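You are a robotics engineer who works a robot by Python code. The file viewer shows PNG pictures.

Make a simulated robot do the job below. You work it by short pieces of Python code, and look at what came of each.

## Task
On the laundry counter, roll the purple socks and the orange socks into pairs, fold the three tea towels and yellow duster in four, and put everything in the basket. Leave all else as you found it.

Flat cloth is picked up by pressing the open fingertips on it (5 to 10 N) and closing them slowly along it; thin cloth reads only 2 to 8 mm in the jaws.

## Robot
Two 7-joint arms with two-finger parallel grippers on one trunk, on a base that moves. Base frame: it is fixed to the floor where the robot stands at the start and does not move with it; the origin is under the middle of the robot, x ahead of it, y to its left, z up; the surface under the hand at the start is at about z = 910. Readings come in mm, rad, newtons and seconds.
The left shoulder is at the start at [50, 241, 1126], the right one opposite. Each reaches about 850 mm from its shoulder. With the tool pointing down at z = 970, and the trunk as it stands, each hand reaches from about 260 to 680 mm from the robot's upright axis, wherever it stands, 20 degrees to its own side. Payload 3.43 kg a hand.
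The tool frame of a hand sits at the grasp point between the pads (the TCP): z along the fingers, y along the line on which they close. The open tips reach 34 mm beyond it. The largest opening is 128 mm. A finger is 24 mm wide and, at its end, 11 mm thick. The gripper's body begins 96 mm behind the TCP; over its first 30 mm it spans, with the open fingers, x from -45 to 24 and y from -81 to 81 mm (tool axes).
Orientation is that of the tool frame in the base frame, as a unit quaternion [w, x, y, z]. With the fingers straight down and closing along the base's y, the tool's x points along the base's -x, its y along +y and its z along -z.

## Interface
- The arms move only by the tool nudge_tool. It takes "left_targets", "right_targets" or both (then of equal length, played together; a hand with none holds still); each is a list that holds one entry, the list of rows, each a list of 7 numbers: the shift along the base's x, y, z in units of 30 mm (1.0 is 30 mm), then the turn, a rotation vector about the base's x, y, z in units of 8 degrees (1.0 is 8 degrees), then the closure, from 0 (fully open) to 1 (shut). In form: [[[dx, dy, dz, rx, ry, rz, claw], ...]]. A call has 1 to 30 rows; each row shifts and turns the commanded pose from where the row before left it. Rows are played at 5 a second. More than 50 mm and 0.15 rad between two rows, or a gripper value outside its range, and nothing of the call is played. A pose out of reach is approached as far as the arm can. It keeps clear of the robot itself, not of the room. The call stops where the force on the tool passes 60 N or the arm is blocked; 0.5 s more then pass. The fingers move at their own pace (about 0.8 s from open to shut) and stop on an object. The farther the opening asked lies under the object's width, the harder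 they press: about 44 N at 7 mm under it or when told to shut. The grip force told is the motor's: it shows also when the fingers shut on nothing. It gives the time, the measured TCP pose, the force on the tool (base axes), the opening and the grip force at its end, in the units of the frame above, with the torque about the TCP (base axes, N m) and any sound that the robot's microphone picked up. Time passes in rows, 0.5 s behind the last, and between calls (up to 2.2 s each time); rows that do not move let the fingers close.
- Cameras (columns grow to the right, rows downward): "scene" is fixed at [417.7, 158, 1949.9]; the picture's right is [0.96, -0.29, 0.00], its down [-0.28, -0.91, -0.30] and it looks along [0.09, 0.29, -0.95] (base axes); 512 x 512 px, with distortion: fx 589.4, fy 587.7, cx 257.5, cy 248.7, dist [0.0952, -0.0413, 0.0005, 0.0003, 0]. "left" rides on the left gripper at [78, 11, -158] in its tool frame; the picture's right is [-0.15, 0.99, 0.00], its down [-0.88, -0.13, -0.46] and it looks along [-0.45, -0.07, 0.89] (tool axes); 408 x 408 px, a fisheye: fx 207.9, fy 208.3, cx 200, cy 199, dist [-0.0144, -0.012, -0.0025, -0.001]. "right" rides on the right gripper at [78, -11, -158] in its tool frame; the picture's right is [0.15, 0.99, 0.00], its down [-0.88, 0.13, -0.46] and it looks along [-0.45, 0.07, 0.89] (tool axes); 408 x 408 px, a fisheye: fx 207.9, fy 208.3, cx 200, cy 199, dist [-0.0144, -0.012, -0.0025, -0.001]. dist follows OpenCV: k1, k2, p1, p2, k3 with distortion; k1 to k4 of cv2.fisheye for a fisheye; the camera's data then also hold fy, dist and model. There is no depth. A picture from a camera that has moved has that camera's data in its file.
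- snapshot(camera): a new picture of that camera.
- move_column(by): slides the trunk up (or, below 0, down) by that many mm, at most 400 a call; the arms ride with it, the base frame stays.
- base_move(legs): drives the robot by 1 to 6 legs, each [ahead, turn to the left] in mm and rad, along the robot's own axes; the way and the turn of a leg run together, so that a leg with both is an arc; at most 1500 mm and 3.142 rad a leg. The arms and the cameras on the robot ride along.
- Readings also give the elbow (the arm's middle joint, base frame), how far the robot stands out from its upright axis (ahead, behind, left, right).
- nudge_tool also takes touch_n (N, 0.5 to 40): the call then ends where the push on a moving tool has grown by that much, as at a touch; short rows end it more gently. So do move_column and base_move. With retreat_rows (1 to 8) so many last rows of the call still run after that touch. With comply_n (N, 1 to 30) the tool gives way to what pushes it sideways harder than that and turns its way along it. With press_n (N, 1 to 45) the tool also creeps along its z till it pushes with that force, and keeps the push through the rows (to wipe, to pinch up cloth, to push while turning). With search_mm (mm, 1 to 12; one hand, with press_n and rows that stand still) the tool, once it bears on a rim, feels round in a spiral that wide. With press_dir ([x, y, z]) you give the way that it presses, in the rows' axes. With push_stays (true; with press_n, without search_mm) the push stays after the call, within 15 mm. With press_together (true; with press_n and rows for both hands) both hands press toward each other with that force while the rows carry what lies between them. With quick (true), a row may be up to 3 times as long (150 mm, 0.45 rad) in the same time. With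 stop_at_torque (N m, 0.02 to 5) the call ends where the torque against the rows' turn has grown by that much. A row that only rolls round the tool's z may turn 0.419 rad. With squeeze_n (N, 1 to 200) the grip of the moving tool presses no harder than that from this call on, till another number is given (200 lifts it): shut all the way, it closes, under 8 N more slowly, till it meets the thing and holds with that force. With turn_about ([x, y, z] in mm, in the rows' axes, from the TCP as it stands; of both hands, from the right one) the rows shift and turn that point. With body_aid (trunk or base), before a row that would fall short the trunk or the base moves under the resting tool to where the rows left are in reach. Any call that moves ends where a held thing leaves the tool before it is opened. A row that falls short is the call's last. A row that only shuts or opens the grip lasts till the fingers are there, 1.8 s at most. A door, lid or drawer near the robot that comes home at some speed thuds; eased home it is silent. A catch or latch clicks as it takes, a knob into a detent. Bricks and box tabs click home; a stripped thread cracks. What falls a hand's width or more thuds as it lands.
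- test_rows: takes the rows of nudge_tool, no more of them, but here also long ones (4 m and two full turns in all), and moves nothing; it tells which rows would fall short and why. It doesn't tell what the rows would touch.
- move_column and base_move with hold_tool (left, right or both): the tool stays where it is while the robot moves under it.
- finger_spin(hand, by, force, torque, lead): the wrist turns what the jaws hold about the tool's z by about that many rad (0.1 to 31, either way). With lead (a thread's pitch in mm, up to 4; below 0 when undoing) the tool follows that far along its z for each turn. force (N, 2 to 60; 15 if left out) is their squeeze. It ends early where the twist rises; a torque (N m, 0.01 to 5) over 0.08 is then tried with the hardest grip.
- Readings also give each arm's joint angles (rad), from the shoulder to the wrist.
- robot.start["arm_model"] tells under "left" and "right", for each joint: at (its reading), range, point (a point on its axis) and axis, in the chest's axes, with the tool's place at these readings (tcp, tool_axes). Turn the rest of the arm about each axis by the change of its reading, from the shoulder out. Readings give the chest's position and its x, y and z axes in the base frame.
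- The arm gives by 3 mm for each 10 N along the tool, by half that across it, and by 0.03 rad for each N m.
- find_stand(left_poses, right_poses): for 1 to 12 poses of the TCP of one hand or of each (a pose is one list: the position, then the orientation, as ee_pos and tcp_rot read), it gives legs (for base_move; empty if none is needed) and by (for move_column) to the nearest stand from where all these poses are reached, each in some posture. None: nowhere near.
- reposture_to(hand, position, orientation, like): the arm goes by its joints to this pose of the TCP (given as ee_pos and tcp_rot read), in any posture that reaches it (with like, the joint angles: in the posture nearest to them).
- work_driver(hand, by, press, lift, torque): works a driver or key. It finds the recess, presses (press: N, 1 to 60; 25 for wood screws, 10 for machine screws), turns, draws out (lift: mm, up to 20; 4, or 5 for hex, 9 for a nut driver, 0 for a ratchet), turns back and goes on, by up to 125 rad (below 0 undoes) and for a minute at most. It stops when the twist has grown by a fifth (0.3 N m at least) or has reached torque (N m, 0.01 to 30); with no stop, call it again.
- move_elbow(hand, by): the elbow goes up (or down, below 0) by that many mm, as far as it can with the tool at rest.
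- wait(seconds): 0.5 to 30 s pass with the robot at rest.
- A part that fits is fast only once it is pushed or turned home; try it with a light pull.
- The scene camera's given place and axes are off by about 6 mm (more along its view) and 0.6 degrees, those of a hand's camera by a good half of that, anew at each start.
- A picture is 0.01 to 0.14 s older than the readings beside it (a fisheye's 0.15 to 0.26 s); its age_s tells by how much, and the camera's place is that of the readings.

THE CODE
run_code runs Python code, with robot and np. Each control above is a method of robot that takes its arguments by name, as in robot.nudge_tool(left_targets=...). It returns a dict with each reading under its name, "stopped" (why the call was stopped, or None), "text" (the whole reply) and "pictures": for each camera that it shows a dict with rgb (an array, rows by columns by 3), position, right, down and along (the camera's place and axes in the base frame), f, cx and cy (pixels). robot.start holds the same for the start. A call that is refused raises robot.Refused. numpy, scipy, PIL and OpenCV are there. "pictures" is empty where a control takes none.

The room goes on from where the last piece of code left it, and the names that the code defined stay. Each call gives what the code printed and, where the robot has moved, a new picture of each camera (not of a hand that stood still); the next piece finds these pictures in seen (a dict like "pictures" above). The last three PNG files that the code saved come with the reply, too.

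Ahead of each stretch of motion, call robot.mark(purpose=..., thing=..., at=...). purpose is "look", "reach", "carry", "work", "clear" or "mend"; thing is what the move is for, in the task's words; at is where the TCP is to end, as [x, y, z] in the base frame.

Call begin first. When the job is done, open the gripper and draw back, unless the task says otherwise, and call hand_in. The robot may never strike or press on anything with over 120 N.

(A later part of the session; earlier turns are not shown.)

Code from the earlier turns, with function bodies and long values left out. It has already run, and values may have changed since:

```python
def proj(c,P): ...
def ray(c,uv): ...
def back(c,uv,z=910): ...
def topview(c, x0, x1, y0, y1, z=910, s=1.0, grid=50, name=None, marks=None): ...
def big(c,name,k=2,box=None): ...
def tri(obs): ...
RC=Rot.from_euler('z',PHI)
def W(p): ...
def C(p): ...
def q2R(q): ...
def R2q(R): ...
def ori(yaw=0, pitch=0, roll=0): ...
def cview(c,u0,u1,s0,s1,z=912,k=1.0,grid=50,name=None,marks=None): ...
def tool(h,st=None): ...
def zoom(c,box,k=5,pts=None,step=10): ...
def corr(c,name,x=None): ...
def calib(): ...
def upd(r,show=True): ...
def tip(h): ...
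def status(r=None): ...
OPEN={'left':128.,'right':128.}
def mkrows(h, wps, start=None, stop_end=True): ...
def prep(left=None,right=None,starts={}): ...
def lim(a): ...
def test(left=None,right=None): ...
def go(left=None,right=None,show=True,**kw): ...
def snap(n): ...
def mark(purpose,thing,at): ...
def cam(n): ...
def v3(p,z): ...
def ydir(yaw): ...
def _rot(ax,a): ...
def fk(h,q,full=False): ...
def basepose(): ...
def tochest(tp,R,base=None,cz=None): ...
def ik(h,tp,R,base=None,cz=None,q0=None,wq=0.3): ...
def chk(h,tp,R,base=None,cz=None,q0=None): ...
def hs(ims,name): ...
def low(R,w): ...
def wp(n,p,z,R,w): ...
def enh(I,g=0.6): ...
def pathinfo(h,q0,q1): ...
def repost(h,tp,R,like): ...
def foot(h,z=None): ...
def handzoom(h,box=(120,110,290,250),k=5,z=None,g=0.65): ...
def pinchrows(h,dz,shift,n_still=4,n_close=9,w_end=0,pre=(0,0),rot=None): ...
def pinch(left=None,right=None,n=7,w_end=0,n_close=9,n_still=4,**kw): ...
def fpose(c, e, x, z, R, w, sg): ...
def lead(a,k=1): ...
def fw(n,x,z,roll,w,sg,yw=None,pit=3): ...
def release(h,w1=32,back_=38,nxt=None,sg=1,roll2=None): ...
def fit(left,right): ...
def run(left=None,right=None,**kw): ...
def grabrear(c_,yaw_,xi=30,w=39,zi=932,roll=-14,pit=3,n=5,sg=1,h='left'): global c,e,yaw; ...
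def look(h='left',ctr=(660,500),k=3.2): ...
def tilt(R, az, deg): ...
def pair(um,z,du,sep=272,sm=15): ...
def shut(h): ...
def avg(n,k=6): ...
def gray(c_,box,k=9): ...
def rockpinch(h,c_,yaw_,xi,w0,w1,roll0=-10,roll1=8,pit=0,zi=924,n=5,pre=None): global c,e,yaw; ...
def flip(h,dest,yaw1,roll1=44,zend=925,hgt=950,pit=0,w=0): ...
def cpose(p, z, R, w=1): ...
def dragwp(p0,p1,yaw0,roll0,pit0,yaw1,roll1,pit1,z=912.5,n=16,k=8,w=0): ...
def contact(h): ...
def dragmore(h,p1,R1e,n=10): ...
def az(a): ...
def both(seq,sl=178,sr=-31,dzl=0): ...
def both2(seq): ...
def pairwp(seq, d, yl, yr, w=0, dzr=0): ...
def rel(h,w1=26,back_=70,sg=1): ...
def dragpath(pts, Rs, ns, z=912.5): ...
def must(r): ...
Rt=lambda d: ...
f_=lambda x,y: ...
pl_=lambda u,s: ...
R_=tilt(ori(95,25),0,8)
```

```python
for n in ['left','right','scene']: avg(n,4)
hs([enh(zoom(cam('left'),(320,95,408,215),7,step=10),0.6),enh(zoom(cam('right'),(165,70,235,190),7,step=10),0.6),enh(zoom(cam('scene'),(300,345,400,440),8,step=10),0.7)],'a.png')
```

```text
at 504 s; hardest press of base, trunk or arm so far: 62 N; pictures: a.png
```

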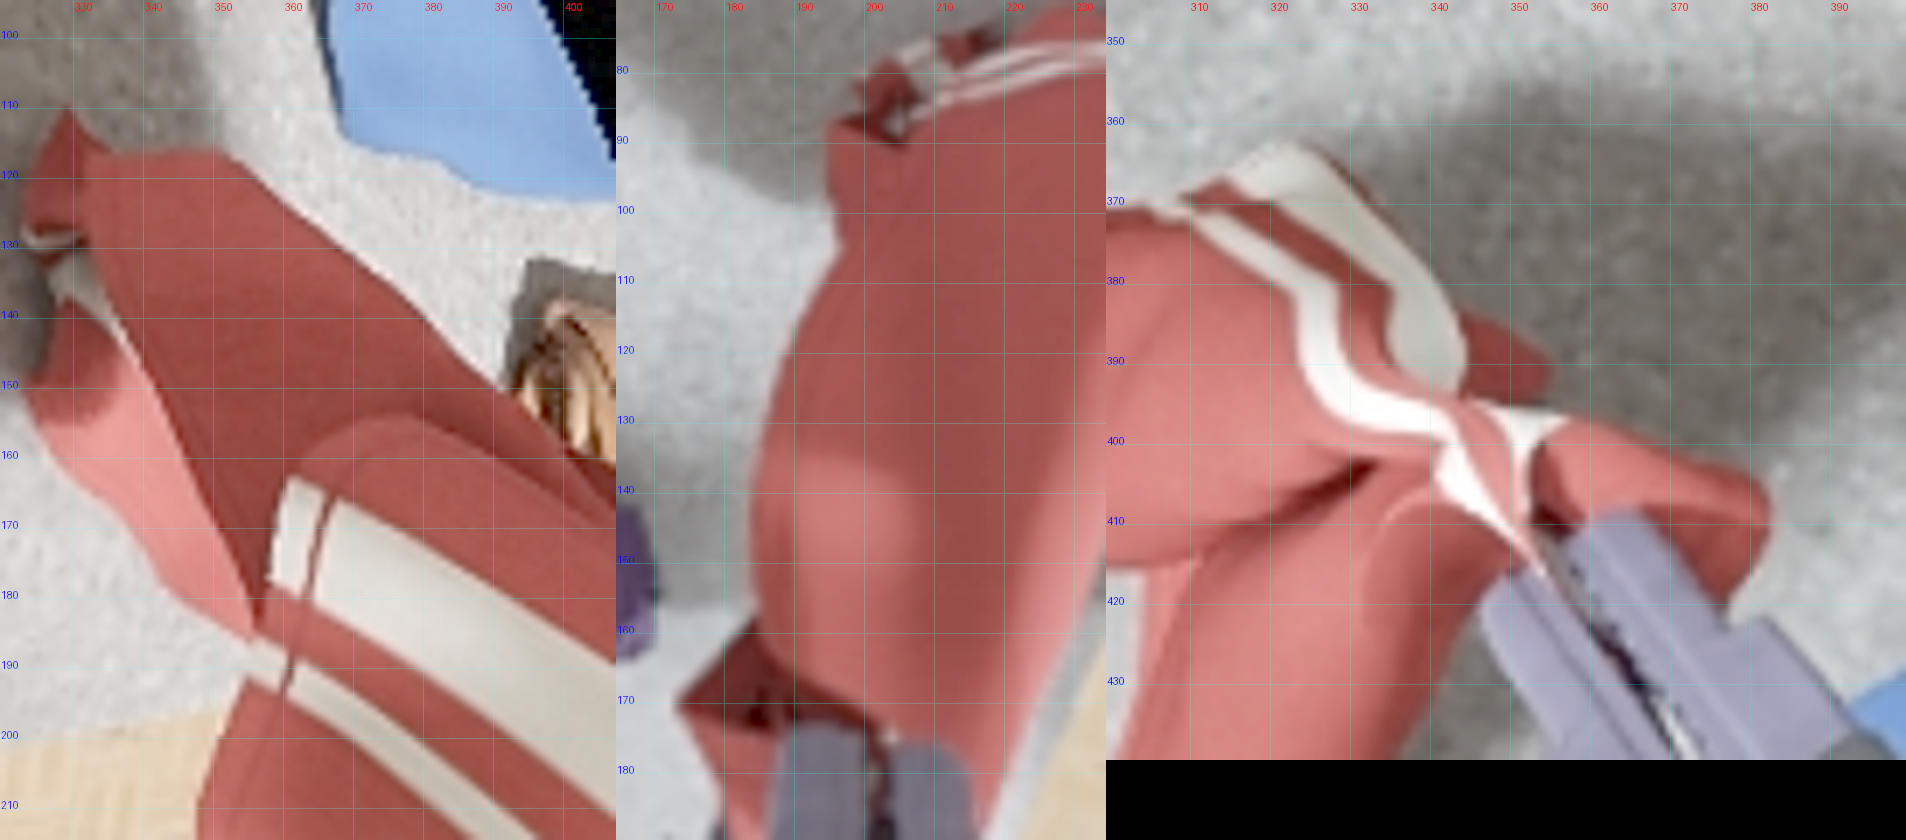

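```python
cl=cam('left');cs=cam('scene')
for a_,b_ in [((361,163),(324,362.5)),((358,178),(314,367)),((354.5,189),(306,370))]:
    P_,res=tri([(cl,a_),(cs,b_)]); print(C(P_).round(),res)
for z in (990,1005,1020,1035): print(z,C(back(cl,[(374,154)],z)).round(),C(back(cs,[(337,376),(344,388)],z)).round()[:,:2].tolist())
for z in (1060,1100,1150): print(z,C(back(cl,[(408,190),(408,203),(408,172)],z)).round()[:,:2].tolist(),C(back(cs,[(330,372),(338,384),(325,382)],z)).round()[:,:2].tolist())
print(C(cl['position']).round())
```

```text
[ 577.  137. 1050.] [0.6 0.6]
[ 561.  139. 1050.] [0.5 0.5]
[ 548.  140. 1048.] [0.3 0.3]
990 [[565.  50. 990.]] [[594.0, 114.0], [594.0, 93.0]]
1005 [[ 570.   67. 1005.]] [[591.0, 113.0], [592.0, 93.0]]
1020 [[ 575.   83. 1020.]] [[589.0, 113.0], [589.0, 93.0]]
1035 [[ 581.  100. 1035.]] [[586.0, 112.0], [587.0, 92.0]]
1060 [[539.0, 33.0], [517.0, 21.0], [565.0, 44.0]] [[576.0, 121.0], [578.0, 101.0], [563.0, 112.0]]
1100 [[567.0, 103.0], [551.0, 94.0], [586.0, 111.0]] [[570.0, 119.0], [572.0, 100.0], [557.0, 111.0]]
1150 [[602.0, 190.0], [594.0, 185.0], [613.0, 194.0]] [[563.0, 117.0], [564.0, 99.0], [550.0, 109.0]]
[ 643.  290. 1207.]
at 504 s; hardest press of base, trunk or arm so far: 62 N; pictures: none, as the robot has not moved
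```

```python
RA=ori(-128,70); dz_=C(RA.apply([0,0,1])); apex=np.array([580,124,1068.])
print(dz_.round(2))
chk('left',apex+25*dz_,RA);chk('left',apex-70*dz_,RA)
mark('mend','red tea towel',apex+25*dz_)
must(run([(6,(610,260,1075),ori(-150,35),60),(6,apex-65*dz_,RA,66)],None))
for n in ['left','right','scene']: avg(n,3)
hs([enh(zoom(cam('left'),(110,90,300,260),5,step=10,pts=proj(cam('left'),W(np.array([apex,apex+[2,7,-20]])))),0.6),enh(zoom(cam('scene'),(290,300,410,440),6,step=10),0.7)],'a.png')
```

```text
[-0.58 -0.74 -0.34]
left [ 566.  105. 1059.] base None q [ 1.17  0.4  -1.11  1.19  2.33 -1.51 -1.42] err 0.0
left [ 620.  176. 1092.] base None q [ 1.28  0.4  -1.06  0.89  2.35 -1.78 -1.51] err 0.0
  | left joints allow a turn about the tool's z of: [1.571, -4.712]
  | hardest press of base, trunk or arm so far: 62 N
  | stops so far: 3
left tip [ 617.5  172.1 1093.3] yaw/roll/pitch [-128.1   -0.3   70.1] w 67.1 F [-1.1  2.3 -1.1] g 0.0 q [ 1.35  0.44 -1.27  0.94  2.52 -1.69 -1.56]
right tip [ 544.8   50.1 1290.2] yaw/roll/pitch [94.9 -7.8 24.2] w 2.3 F [ 0.6 -0.4 -1. ] g 44.0 q [ 2.01  0.67 -1.17  1.56  2.14 -1.79 -0.61]
t 507.8 base [141. 188.] -5.3 chest z 1232.3
at 508 s; hardest press of base, trunk or arm so far: 62 N; pictures: scene, left, a.png
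```

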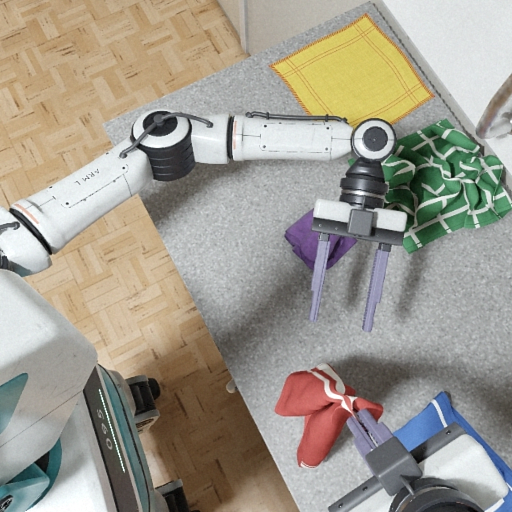

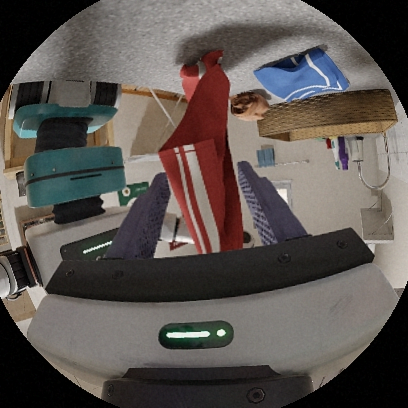

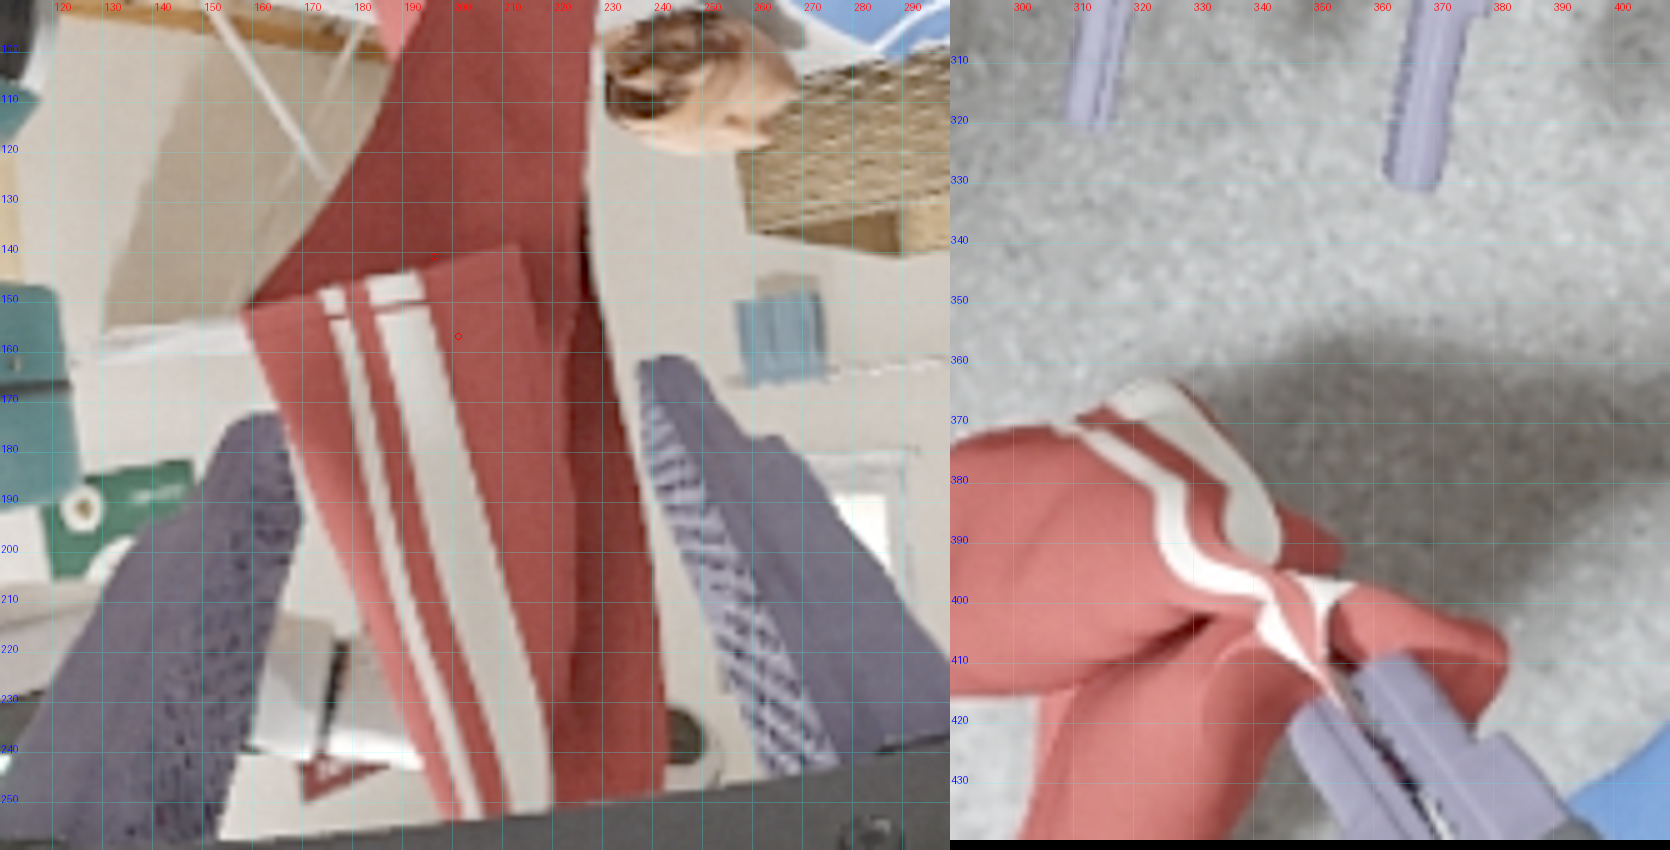

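```python
cl0=cl; cl=cam('left'); cs=cam('scene')
t0_=tip('left'); Rt_=RC.inv()*tool('left')[1]
for nm,obs in [('corner',[(cl0,(374,154)),(cl,(213,138.7))]),('wide out',[(cl0,(361,163)),(cl,(193,143.5)),(cs,(324,362.5))]),('wide in',[(cl0,(358,178)),(cl,(183,145.3)),(cs,(314,367))]),('thin',[(cl0,(354.5,189)),(cl,(175.5,147)),(cs,(306,370))])]:
    P_,res=tri(obs); p_=C(P_); print(nm,p_.round(),res,'tool',Rt_.inv().apply(p_-t0_).round())
```

```text
corner [ 586.  107. 1045.] [3.2 3.2] tool [22. 16. 83.]
wide out [ 578.  137. 1051.] [0.7 2.3 1.7] tool [22. -9. 64.]
wide in [ 561.  138. 1050.] [0.7 2.4 1.7] tool [ 20. -23.  73.]
thin [ 549.  139. 1049.] [1.2 2.7 1.7] tool [ 19. -34.  79.]
at 508 s; hardest press of base, trunk or arm so far: 62 N; pictures: none, as the robot has not moved
```

```python
for y_,p_ in [(-140,65),(-145,55),(-150,50),(-155,45),(-160,40)]:
    R_=ori(y_,p_); d_=C(R_.apply([0,0,1])); print(y_,p_,d_.round(2))
    chk('left',apex+25*d_,R_);chk('left',apex-25*d_,R_)
```

```text
-140 65 [-0.69 -0.58 -0.42]
left [ 563.  109. 1057.] base None q [ 1.36  0.26 -1.34  0.94  2.43 -1.69 -1.61] err 0.0
left [ 597.  139. 1079.] base None q [ 1.42  0.21 -1.33  0.7   2.44 -1.86 -1.69] err 0.0
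-145 55 [-0.67 -0.47 -0.57]
left [ 563.  112. 1054.] base None q [ 1.44  0.21 -1.39  0.94  2.34 -1.73 -1.62] err 0.0
left [ 597.  136. 1082.] base None q [ 1.52  0.15 -1.39  0.7   2.35 -1.88 -1.71] err 0.0
-150 50 [-0.66 -0.38 -0.64]
left [ 563.  114. 1052.] base None q [ 1.49  0.16 -1.42  0.89  2.29 -1.78 -1.67] err 0.0
left [ 597.  134. 1084.] base None q [ 1.57  0.08 -1.42  0.62  2.3  -1.94 -1.78] err 0.0
-155 45 [-0.64 -0.3  -0.71]
left [ 564.  117. 1050.] base None q [ 1.53  0.11 -1.45  0.87  2.24 -1.82 -1.73] err 0.0
left [ 596.  131. 1086.] base None q [ 1.64  0.02 -1.53  0.58  2.32 -1.96 -1.87] err 0.0
-160 40 [-0.6  -0.22 -0.77]
left [ 565.  119. 1049.] base None q [ 1.57  0.07 -1.47  0.87  2.19 -1.84 -1.79] err 0.0
left [ 595.  129. 1087.] base None q [ 1.67 -0.03 -1.55  0.58  2.27 -1.97 -1.93] err 0.0
at 508 s; hardest press of base, trunk or arm so far: 62 N; pictures: none, as the robot has not moved
```

```python
RB=ori(-146,56); d_=C(RB.apply([0,0,1])); y_=C(RB.apply([0,1,0]))
tgt=np.array([578,132,1066.])+30*v3(az(-146),0)+6*y_
print(tgt.round())
must(run([(5,tgt-48*d_,RB,62),(4,tgt,RB,60)],None))
for n in ['left','right','scene']: snap(n)
hs([enh(zoom(cam('left'),(130,100,280,240),6,step=1000),0.6),enh(zoom(cam('scene'),(285,320,395,440),7,step=1000),0.7)],'a.png')
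```

```text
[ 556.  110. 1066.]
  | left joints allow a turn about the tool's z of: [1.396, -4.712]
  | hardest press of base, trunk or arm so far: 62 N
  | stops so far: 3
left tip [ 556.2  110.7 1065.8] yaw/roll/pitch [-1.462e+02 -1.000e-01  5.600e+01] w 60.1 F [ 0.2  0.8 -1.8] g 0.1 q [ 1.45  0.21 -1.37  0.96  2.35 -1.74 -1.59]
right tip [ 544.9   49.9 1290.1] yaw/roll/pitch [94.9 -7.8 24.2] w 2.3 F [ 0.3 -1.2  0.1] g 44.7 q [ 2.01  0.67 -1.17  1.56  2.14 -1.79 -0.61]
t 510.4 base [141. 188.] -5.3 chest z 1232.1
at 511 s; hardest press of base, trunk or arm so far: 62 N; pictures: scene, left, a.png
```

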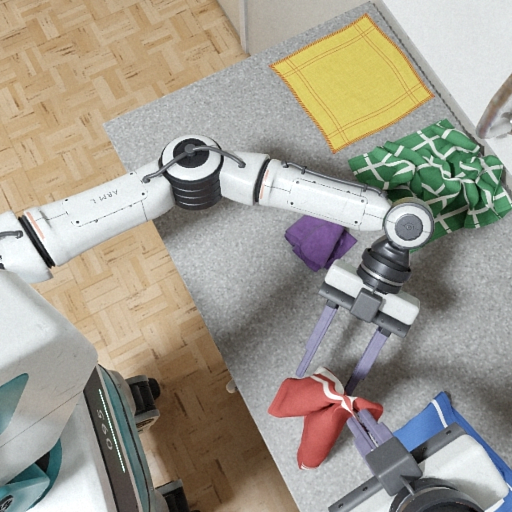

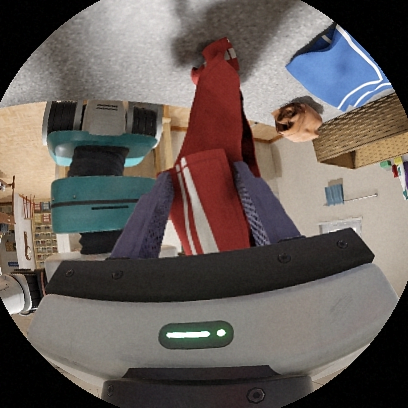

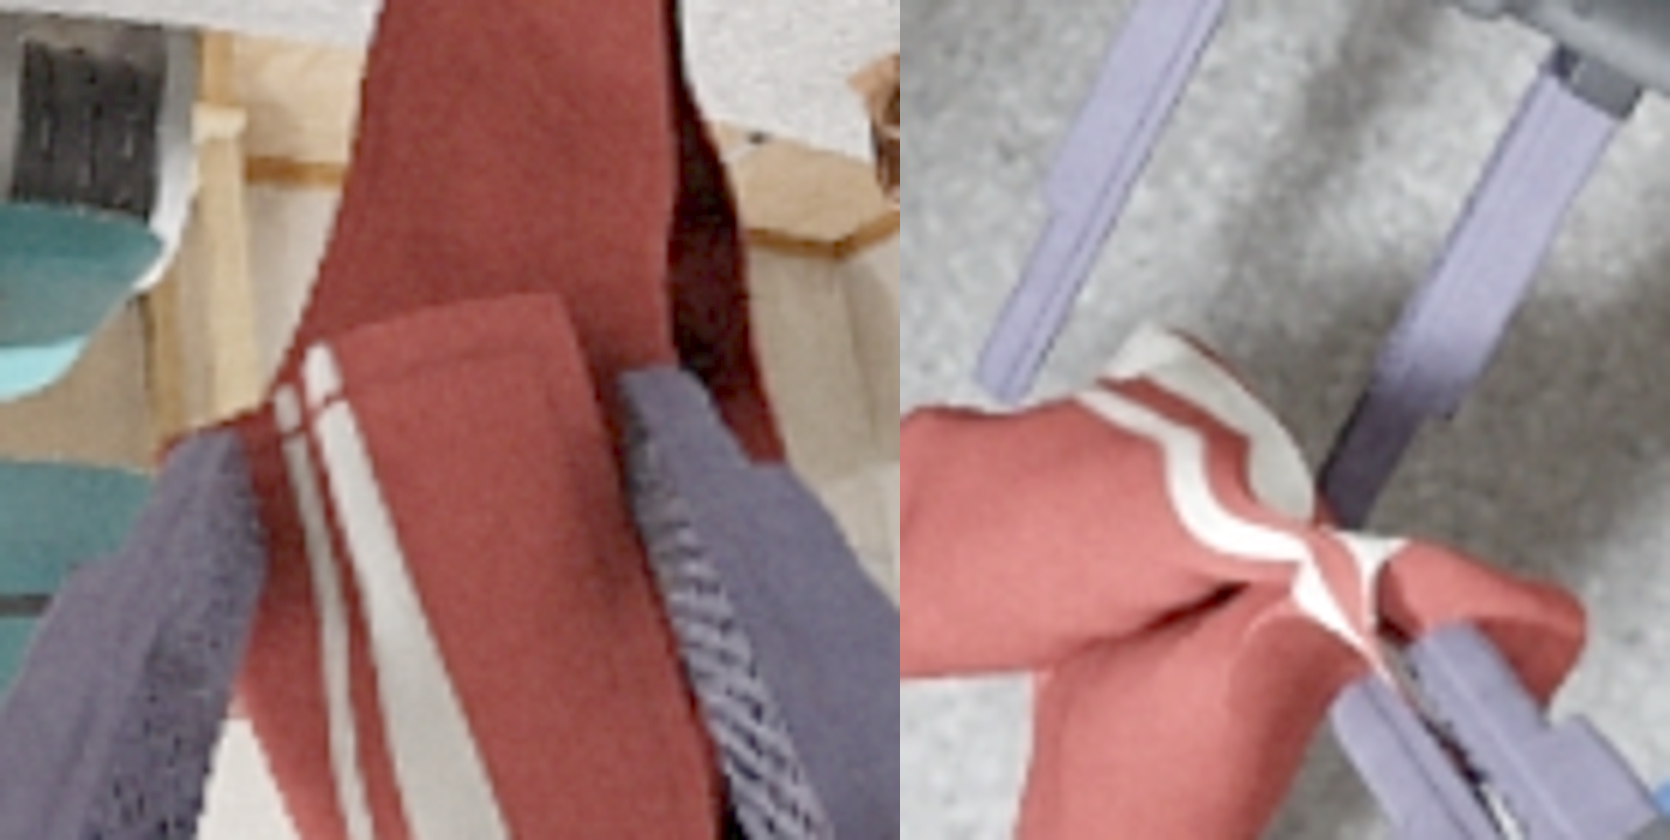

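```python
must(run([(8,tgt+9*v3(az(-146),0)-5*y_,RB,0),(2,None,None,0)],None))
for n in ['left','scene']: snap(n)
hs([enh(zoom(cam('left'),(130,100,280,240),6,step=1000),0.6),enh(zoom(cam('scene'),(285,320,395,440),7,step=1000),0.7)],'a.png')
```

```text
| left joints allow a turn about the tool's z of: [1.571, -4.712]
  | hardest press of base, trunk or arm so far: 62 N
  | stops so far: 3
left tip [ 546.5  108.8 1065.5] yaw/roll/pitch [-146.2    0.    56.3] w 2.9 F [ 0.3  1.9 -1.6] g 17.3 q [ 1.44  0.23 -1.36  1.03  2.35 -1.71 -1.57]
right tip [ 544.9   49.9 1290.1] yaw/roll/pitch [94.9 -7.8 24.2] w 2.3 F [ 0.1 -1.1 -0.1] g 44.0 q [ 2.01  0.67 -1.17  1.56  2.14 -1.79 -0.61]
t 518.1 base [141. 188.] -5.3 chest z 1232.1
at 518 s; hardest press of base, trunk or arm so far: 62 N; pictures: scene, left, a.png
```

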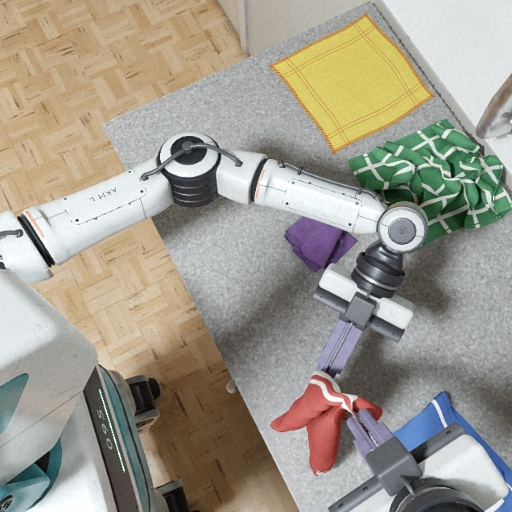

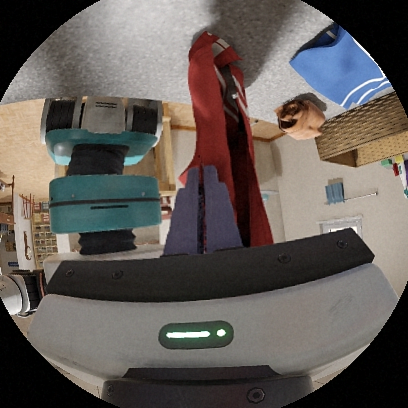

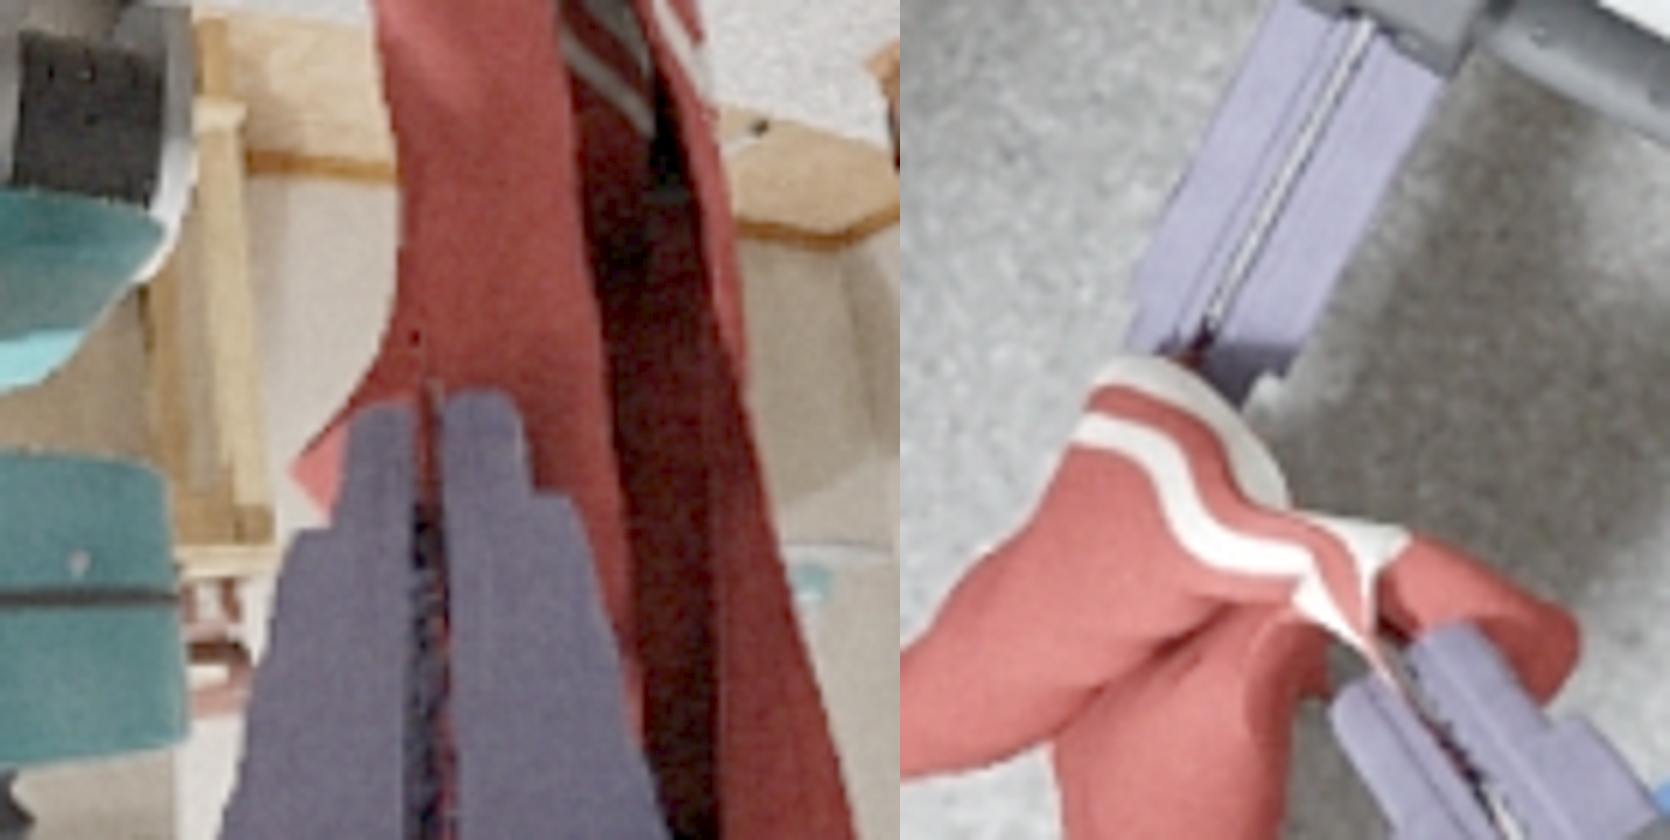

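```python
mark('mend','red tea towel',(450,283,1335))
Lw=[(5,(550,200,1130),ori(-126,42),0),(5,(515,268,1250),tilt(ori(-102,24),0,10),0),(5,(450,282,1335),tilt(ori(-90,14),0,16),0)]
Rw=[(5,(540,45,1310),tilt(ori(95,25),0,10),0),(5,(505,28,1325),tilt(ori(92,22),0,14),0),(5,(450,25,1328),tilt(ori(90,20),0,16),0)]
must(run(Lw,Rw))
for n in ['left','right','scene']: snap(n)
hs([enh(zoom(cam('left'),(130,40,260,220),4,step=20),0.7),enh(zoom(cam('right'),(150,40,280,220),4,step=20),0.7),enh(zoom(cam('scene'),(140,200,370,512),2,step=20),0.7)],'a.png')
```

```text
| left joints allow a turn about the tool's z of: [2.967, -2.269]
  | right joints allow a turn about the tool's z of: [3.665, -2.793]
  | hardest press of base, trunk or arm so far: 62 N
  | stops so far: 3
left tip [ 449.8  282.  1335.3] yaw/roll/pitch [-90.2  15.9  13.8] w 2.9 F [-1.6  1.1 -0.1] g 17.7 q [ 2.45  0.72 -1.25  1.85  2.3  -1.84 -0.08]
right tip [ 449.6   25.2 1328.5] yaw/roll/pitch [ 90.  -16.   20.2] w 2.3 F [0.4 0.8 0.3] g 44.0 q [ 2.2   0.82 -1.07  1.85  2.25 -1.84 -0.33]
t 521.6 base [141. 188.] -5.3 chest z 1232.3
at 522 s; hardest press of base, trunk or arm so far: 62 N; pictures: scene, right, left, a.png
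```

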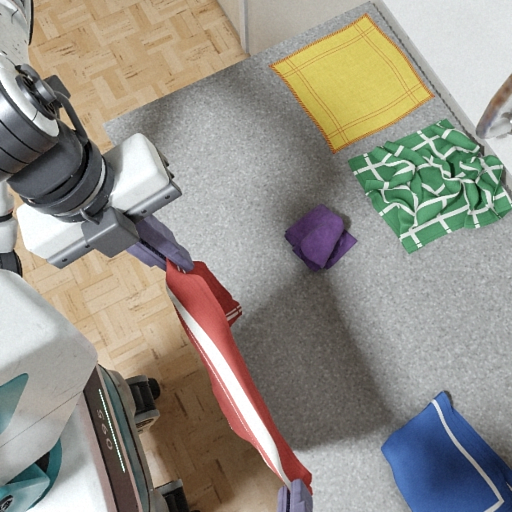

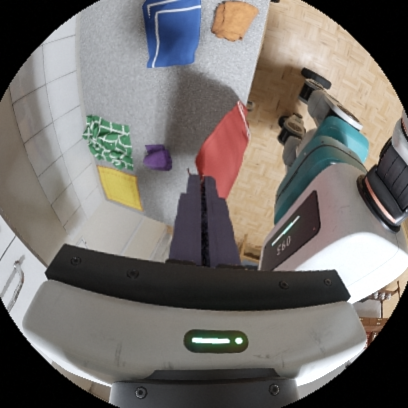

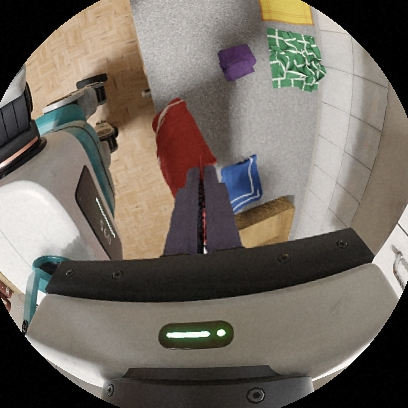

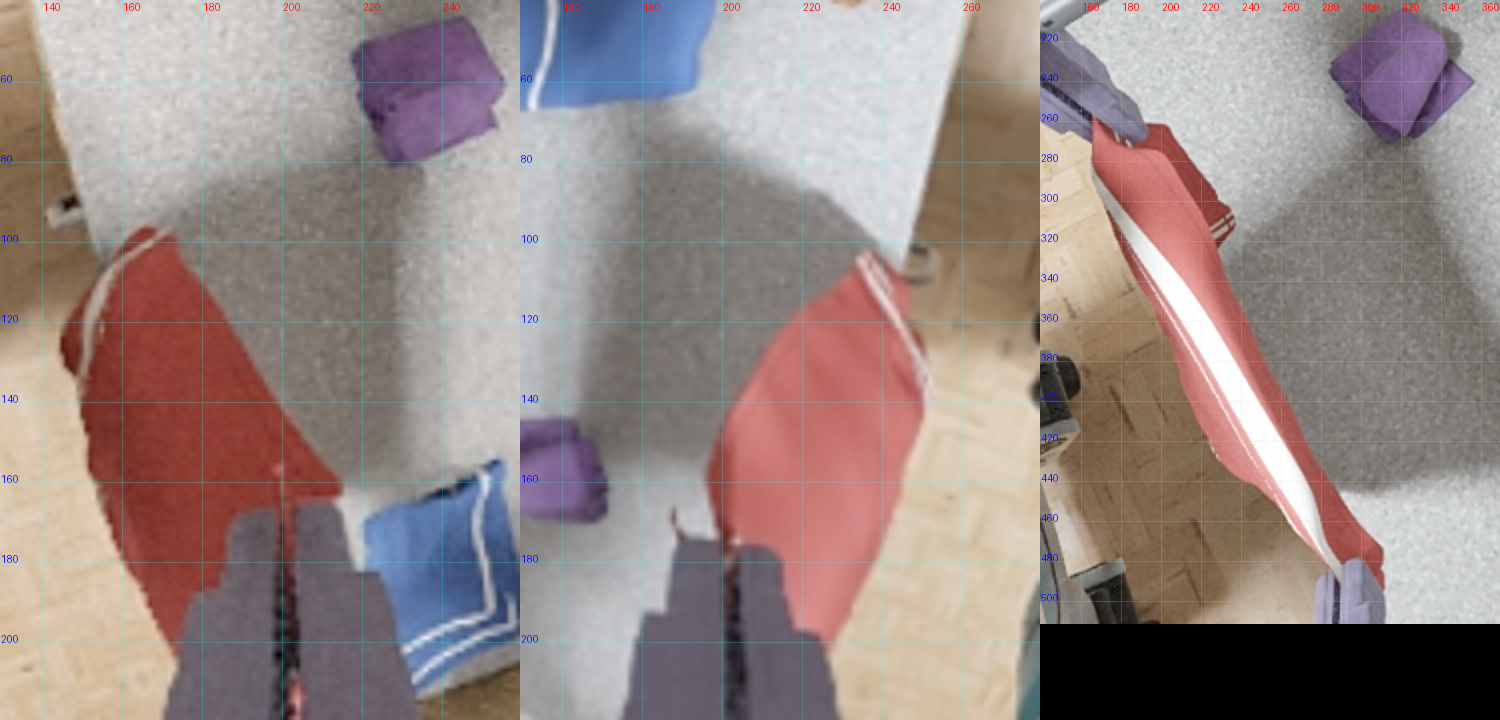

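```python
for k in range(3):
    for n in ['left','right','scene']: snap(n)
hs([enh(zoom(cam('left'),(130,60,260,200),5,step=10),0.7),enh(zoom(cam('right'),(150,60,280,200),5,step=10),0.7),enh(zoom(cam('scene'),(140,230,350,512),3,step=20),0.7)],'a.png')
```

```text
at 524 s; hardest press of base, trunk or arm so far: 62 N; pictures: a.png
```

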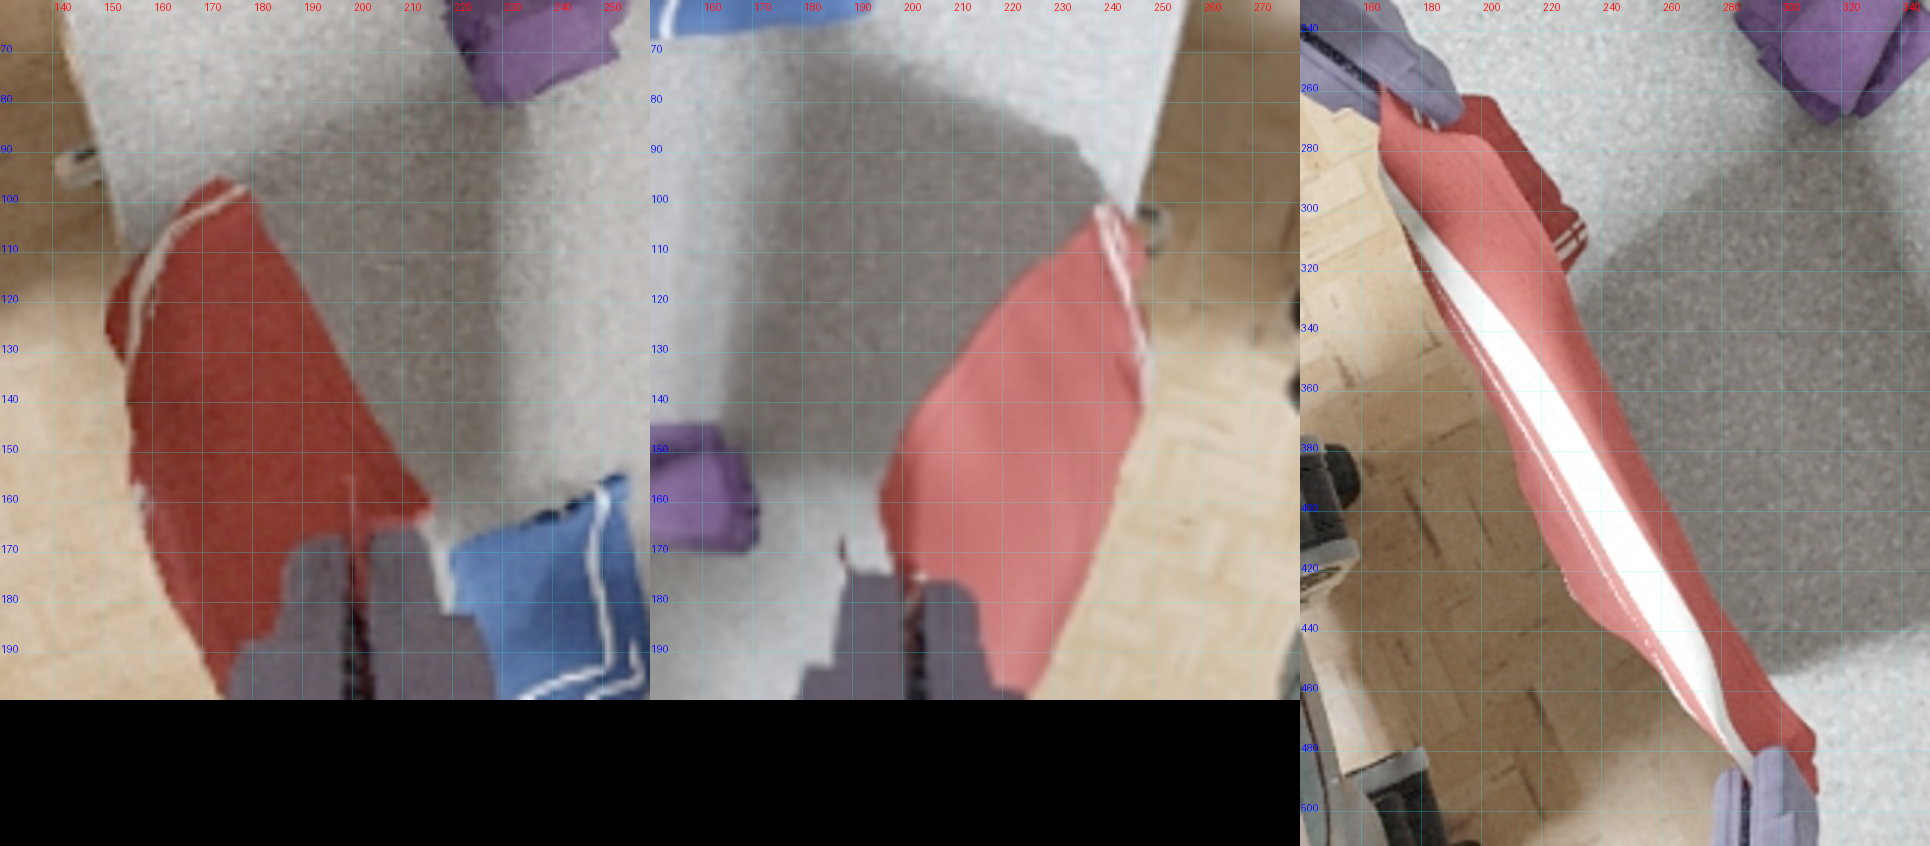

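```python
seq=[(3,425,1318,16,14),(2,462,1301,16,14),(2,512,1284,17,13),(2,562,1253,18,12),(3,622,1192,20,10),(3,690,1122,23,8),(3,765,1042,26,5),(3,820,972,29,2),(3,843,936,30,0)]
Lw=[(n,(u,281,z+2),tilt(ori(-90,p_),0,t_),0) for n,u,z,t_,p_ in seq]
Rw=[(n,(u,25,z-2),tilt(ori(90,p_+4),0,t_),0) for n,u,z,t_,p_ in seq]
mark('mend','red tea towel',Lw[-1][1])
must(run(Lw,Rw))
for n in ['left','right','scene']: snap(n)
hs([enh(cview(cam(n),430,930,-40,350,z=913,k=1.5),0.8) for n in ['left','right','scene']],'a.png')
```

```text
| left joints allow a turn about the tool's z of: [2.618, -4.363]
  | right joints allow a turn about the tool's z of: [4.014, -2.094]
  | hardest press of base, trunk or arm so far: 62 N
  | stops so far: 3
left tip [842.4 281.3 937.6] yaw/roll/pitch [-89.6  30.2   0.1] w 2.9 F [-0.1  1.7  0.3] g 17.4 q [ 1.6   0.42 -1.82  1.27  1.18 -1.07 -0.46]
right tip [842.9  24.8 933.5] yaw/roll/pitch [ 90.1 -29.7   3.9] w 2.3 F [-1.9 -0.8  0. ] g 44.0 q [ 1.46  0.32 -1.6   1.07  1.22 -1.02 -0.83]
t 529.6 base [141. 188.] -5.3 chest z 1232.0
at 530 s; hardest press of base, trunk or arm so far: 62 N; pictures: scene, right, left, a.png
```

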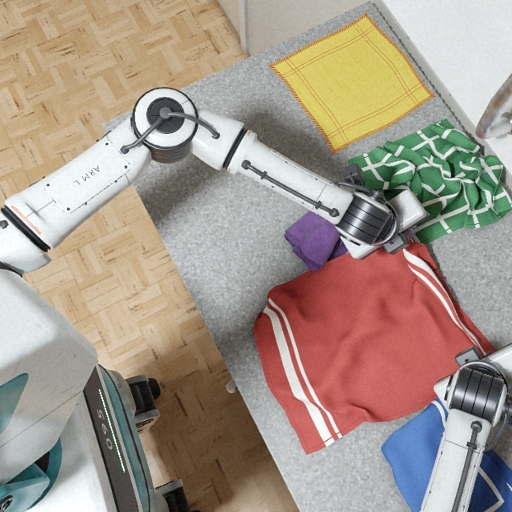

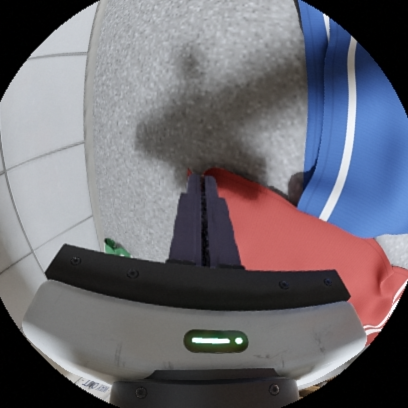

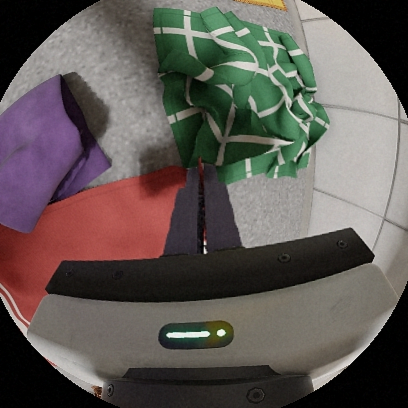

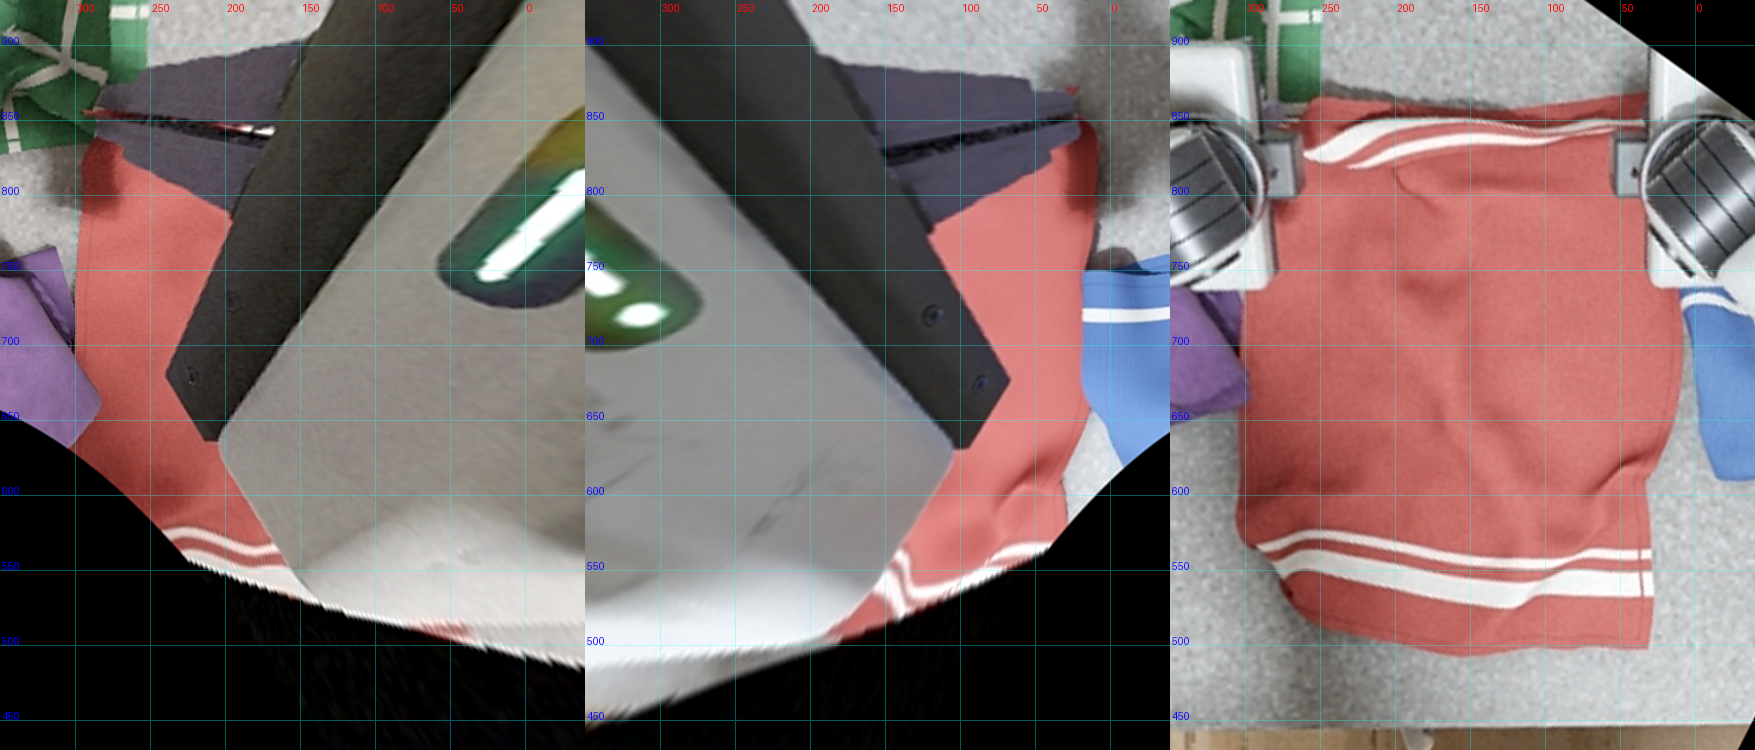

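```python
OPEN['left']=2.9;OPEN['right']=2.3
Lw=[(3,(843,281,921),tilt(ori(-90),0,24),2.9),(4,(866,281,930),None,50),(3,(850,278,985),None,56),(7,(722,272,960),ori(-90),58)]
Rw=[(3,(846,25,919),tilt(ori(90),0,26),2.3),(4,(869,25,929),None,50),(3,(850,28,985),None,56),(7,(716,36,960),ori(90),58)]
mark('reach','red tea towel',(720,272,913))
must(run(Lw,Rw,ld=0))
for n in ['left','right','scene']: avg(n,2)
hs([enh(cview(cam(n),470,940,-40,350,z=913,k=1.6),0.8) for n in ['left','right','scene']],'a.png')
```

```text
| left joints allow a turn about the tool's z of: [2.269, -3.665]
  | right joints allow a turn about the tool's z of: [3.84, -2.094]
  | hardest press of base, trunk or arm so far: 62 N
  | stops so far: 3
left tip [721.8 271.9 960. ] yaw/roll/pitch [-90.1   0.1   0.2] w 56.7 F [-0.5  1.5 -0.4] g 0.1 q [ 1.63  0.38 -1.69  1.2   1.66 -1.5  -0.68]
right tip [715.8  35.8 960.3] yaw/roll/pitch [89.9 -0.4  0.2] w 56.9 F [ 0.3 -0.6  0.5] g 0.1 q [ 1.56  0.25 -1.55  1.04  1.55 -1.57 -0.88]
t 533.5 base [141. 188.] -5.3 chest z 1232.3
at 534 s; hardest press of base, trunk or arm so far: 62 N; pictures: scene, right, left, a.png
```

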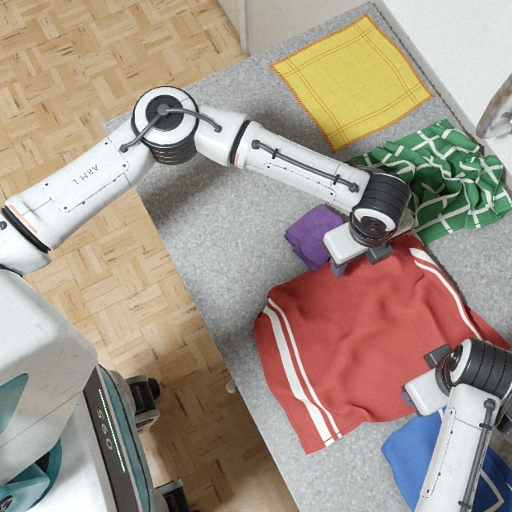

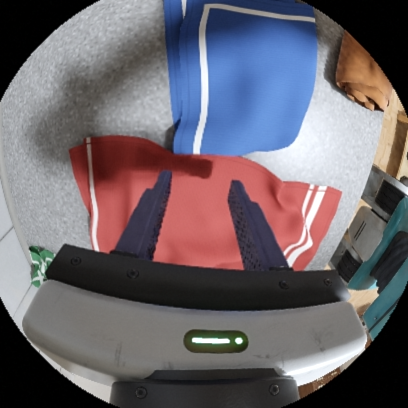

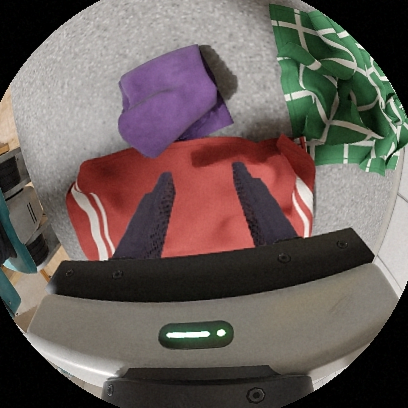

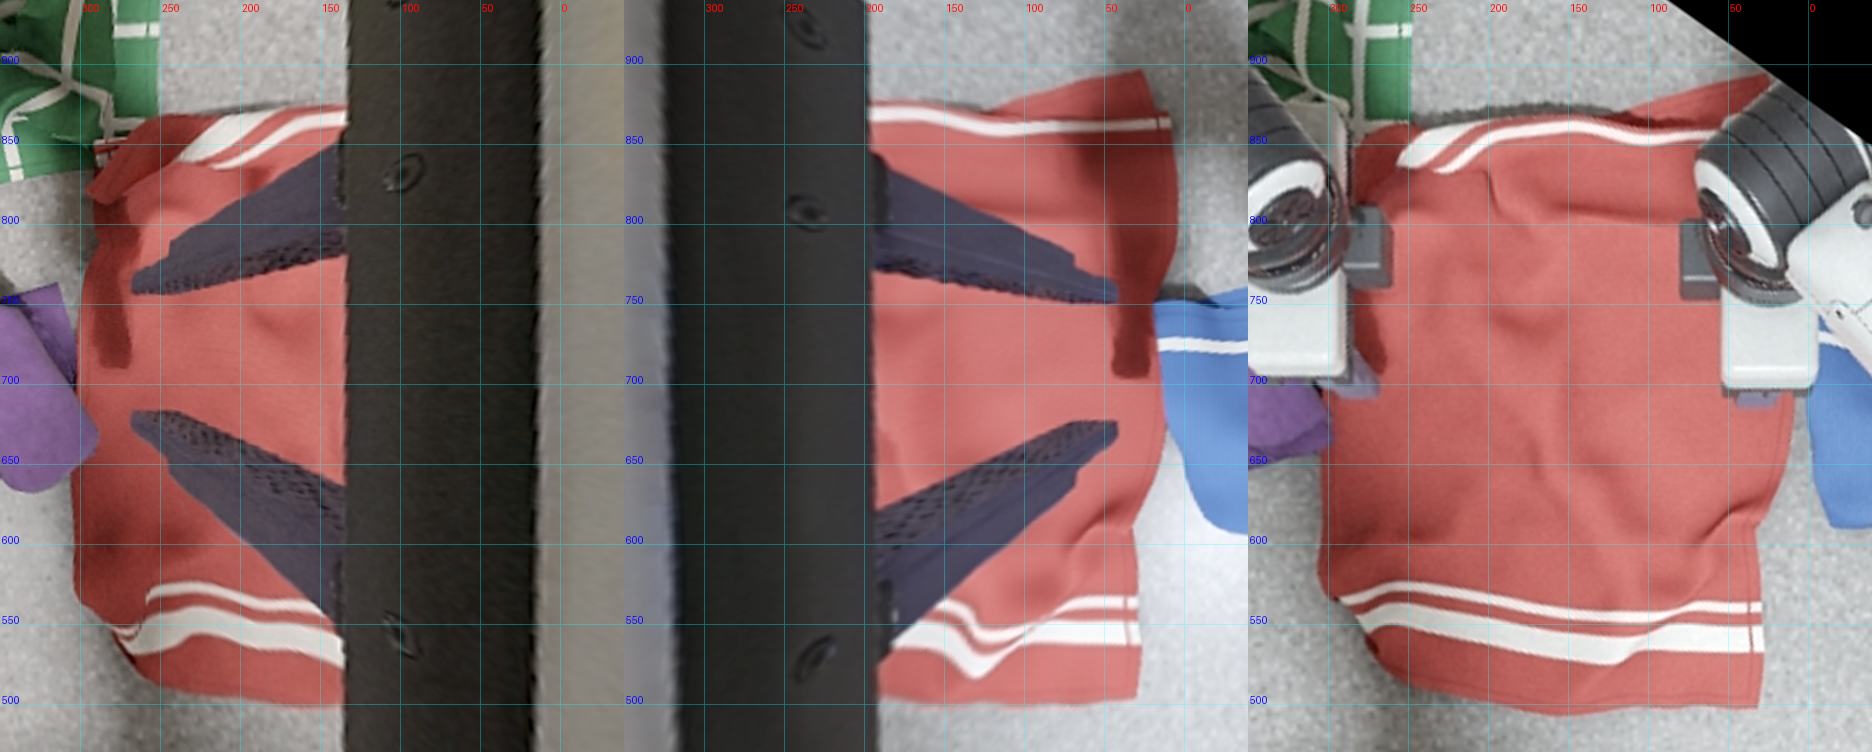

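```python
must(run([(4,(724,273,921),None,58)],[(4,(712,38,921),None,58)],show=False))
r=pinch(left=(-8,(0,0)),right=(-8,(0,0)),n=7,n_still=3,n_close=8,squeeze_n=200)
```

```text
| left joints allow a turn about the tool's z of: [2.269, -3.665]
  | right joints allow a turn about the tool's z of: [3.84, -2.094]
  | hardest press of base, trunk or arm so far: 62 N
  | stops so far: 3
left tip [724.1 272.2 911.9] yaw/roll/pitch [-89.9   0.2   0. ] w 2.6 F [-2.2  1.   6.5] g 37.3 q [ 1.56  0.36 -1.73  1.16  1.63 -1.42 -0.69]
right tip [712.3  39.5 912.1] yaw/roll/pitch [90.3 -0.5  0.3] w 7.8 F [-1.3  1.6  8.4] g 8.1 q [ 1.48  0.24 -1.59  1.03  1.52 -1.48 -0.88]
t 544.1 base [141. 188.] -5.3 chest z 1232.3
at 544 s; hardest press of base, trunk or arm so far: 62 N; pictures: scene, right, left
```

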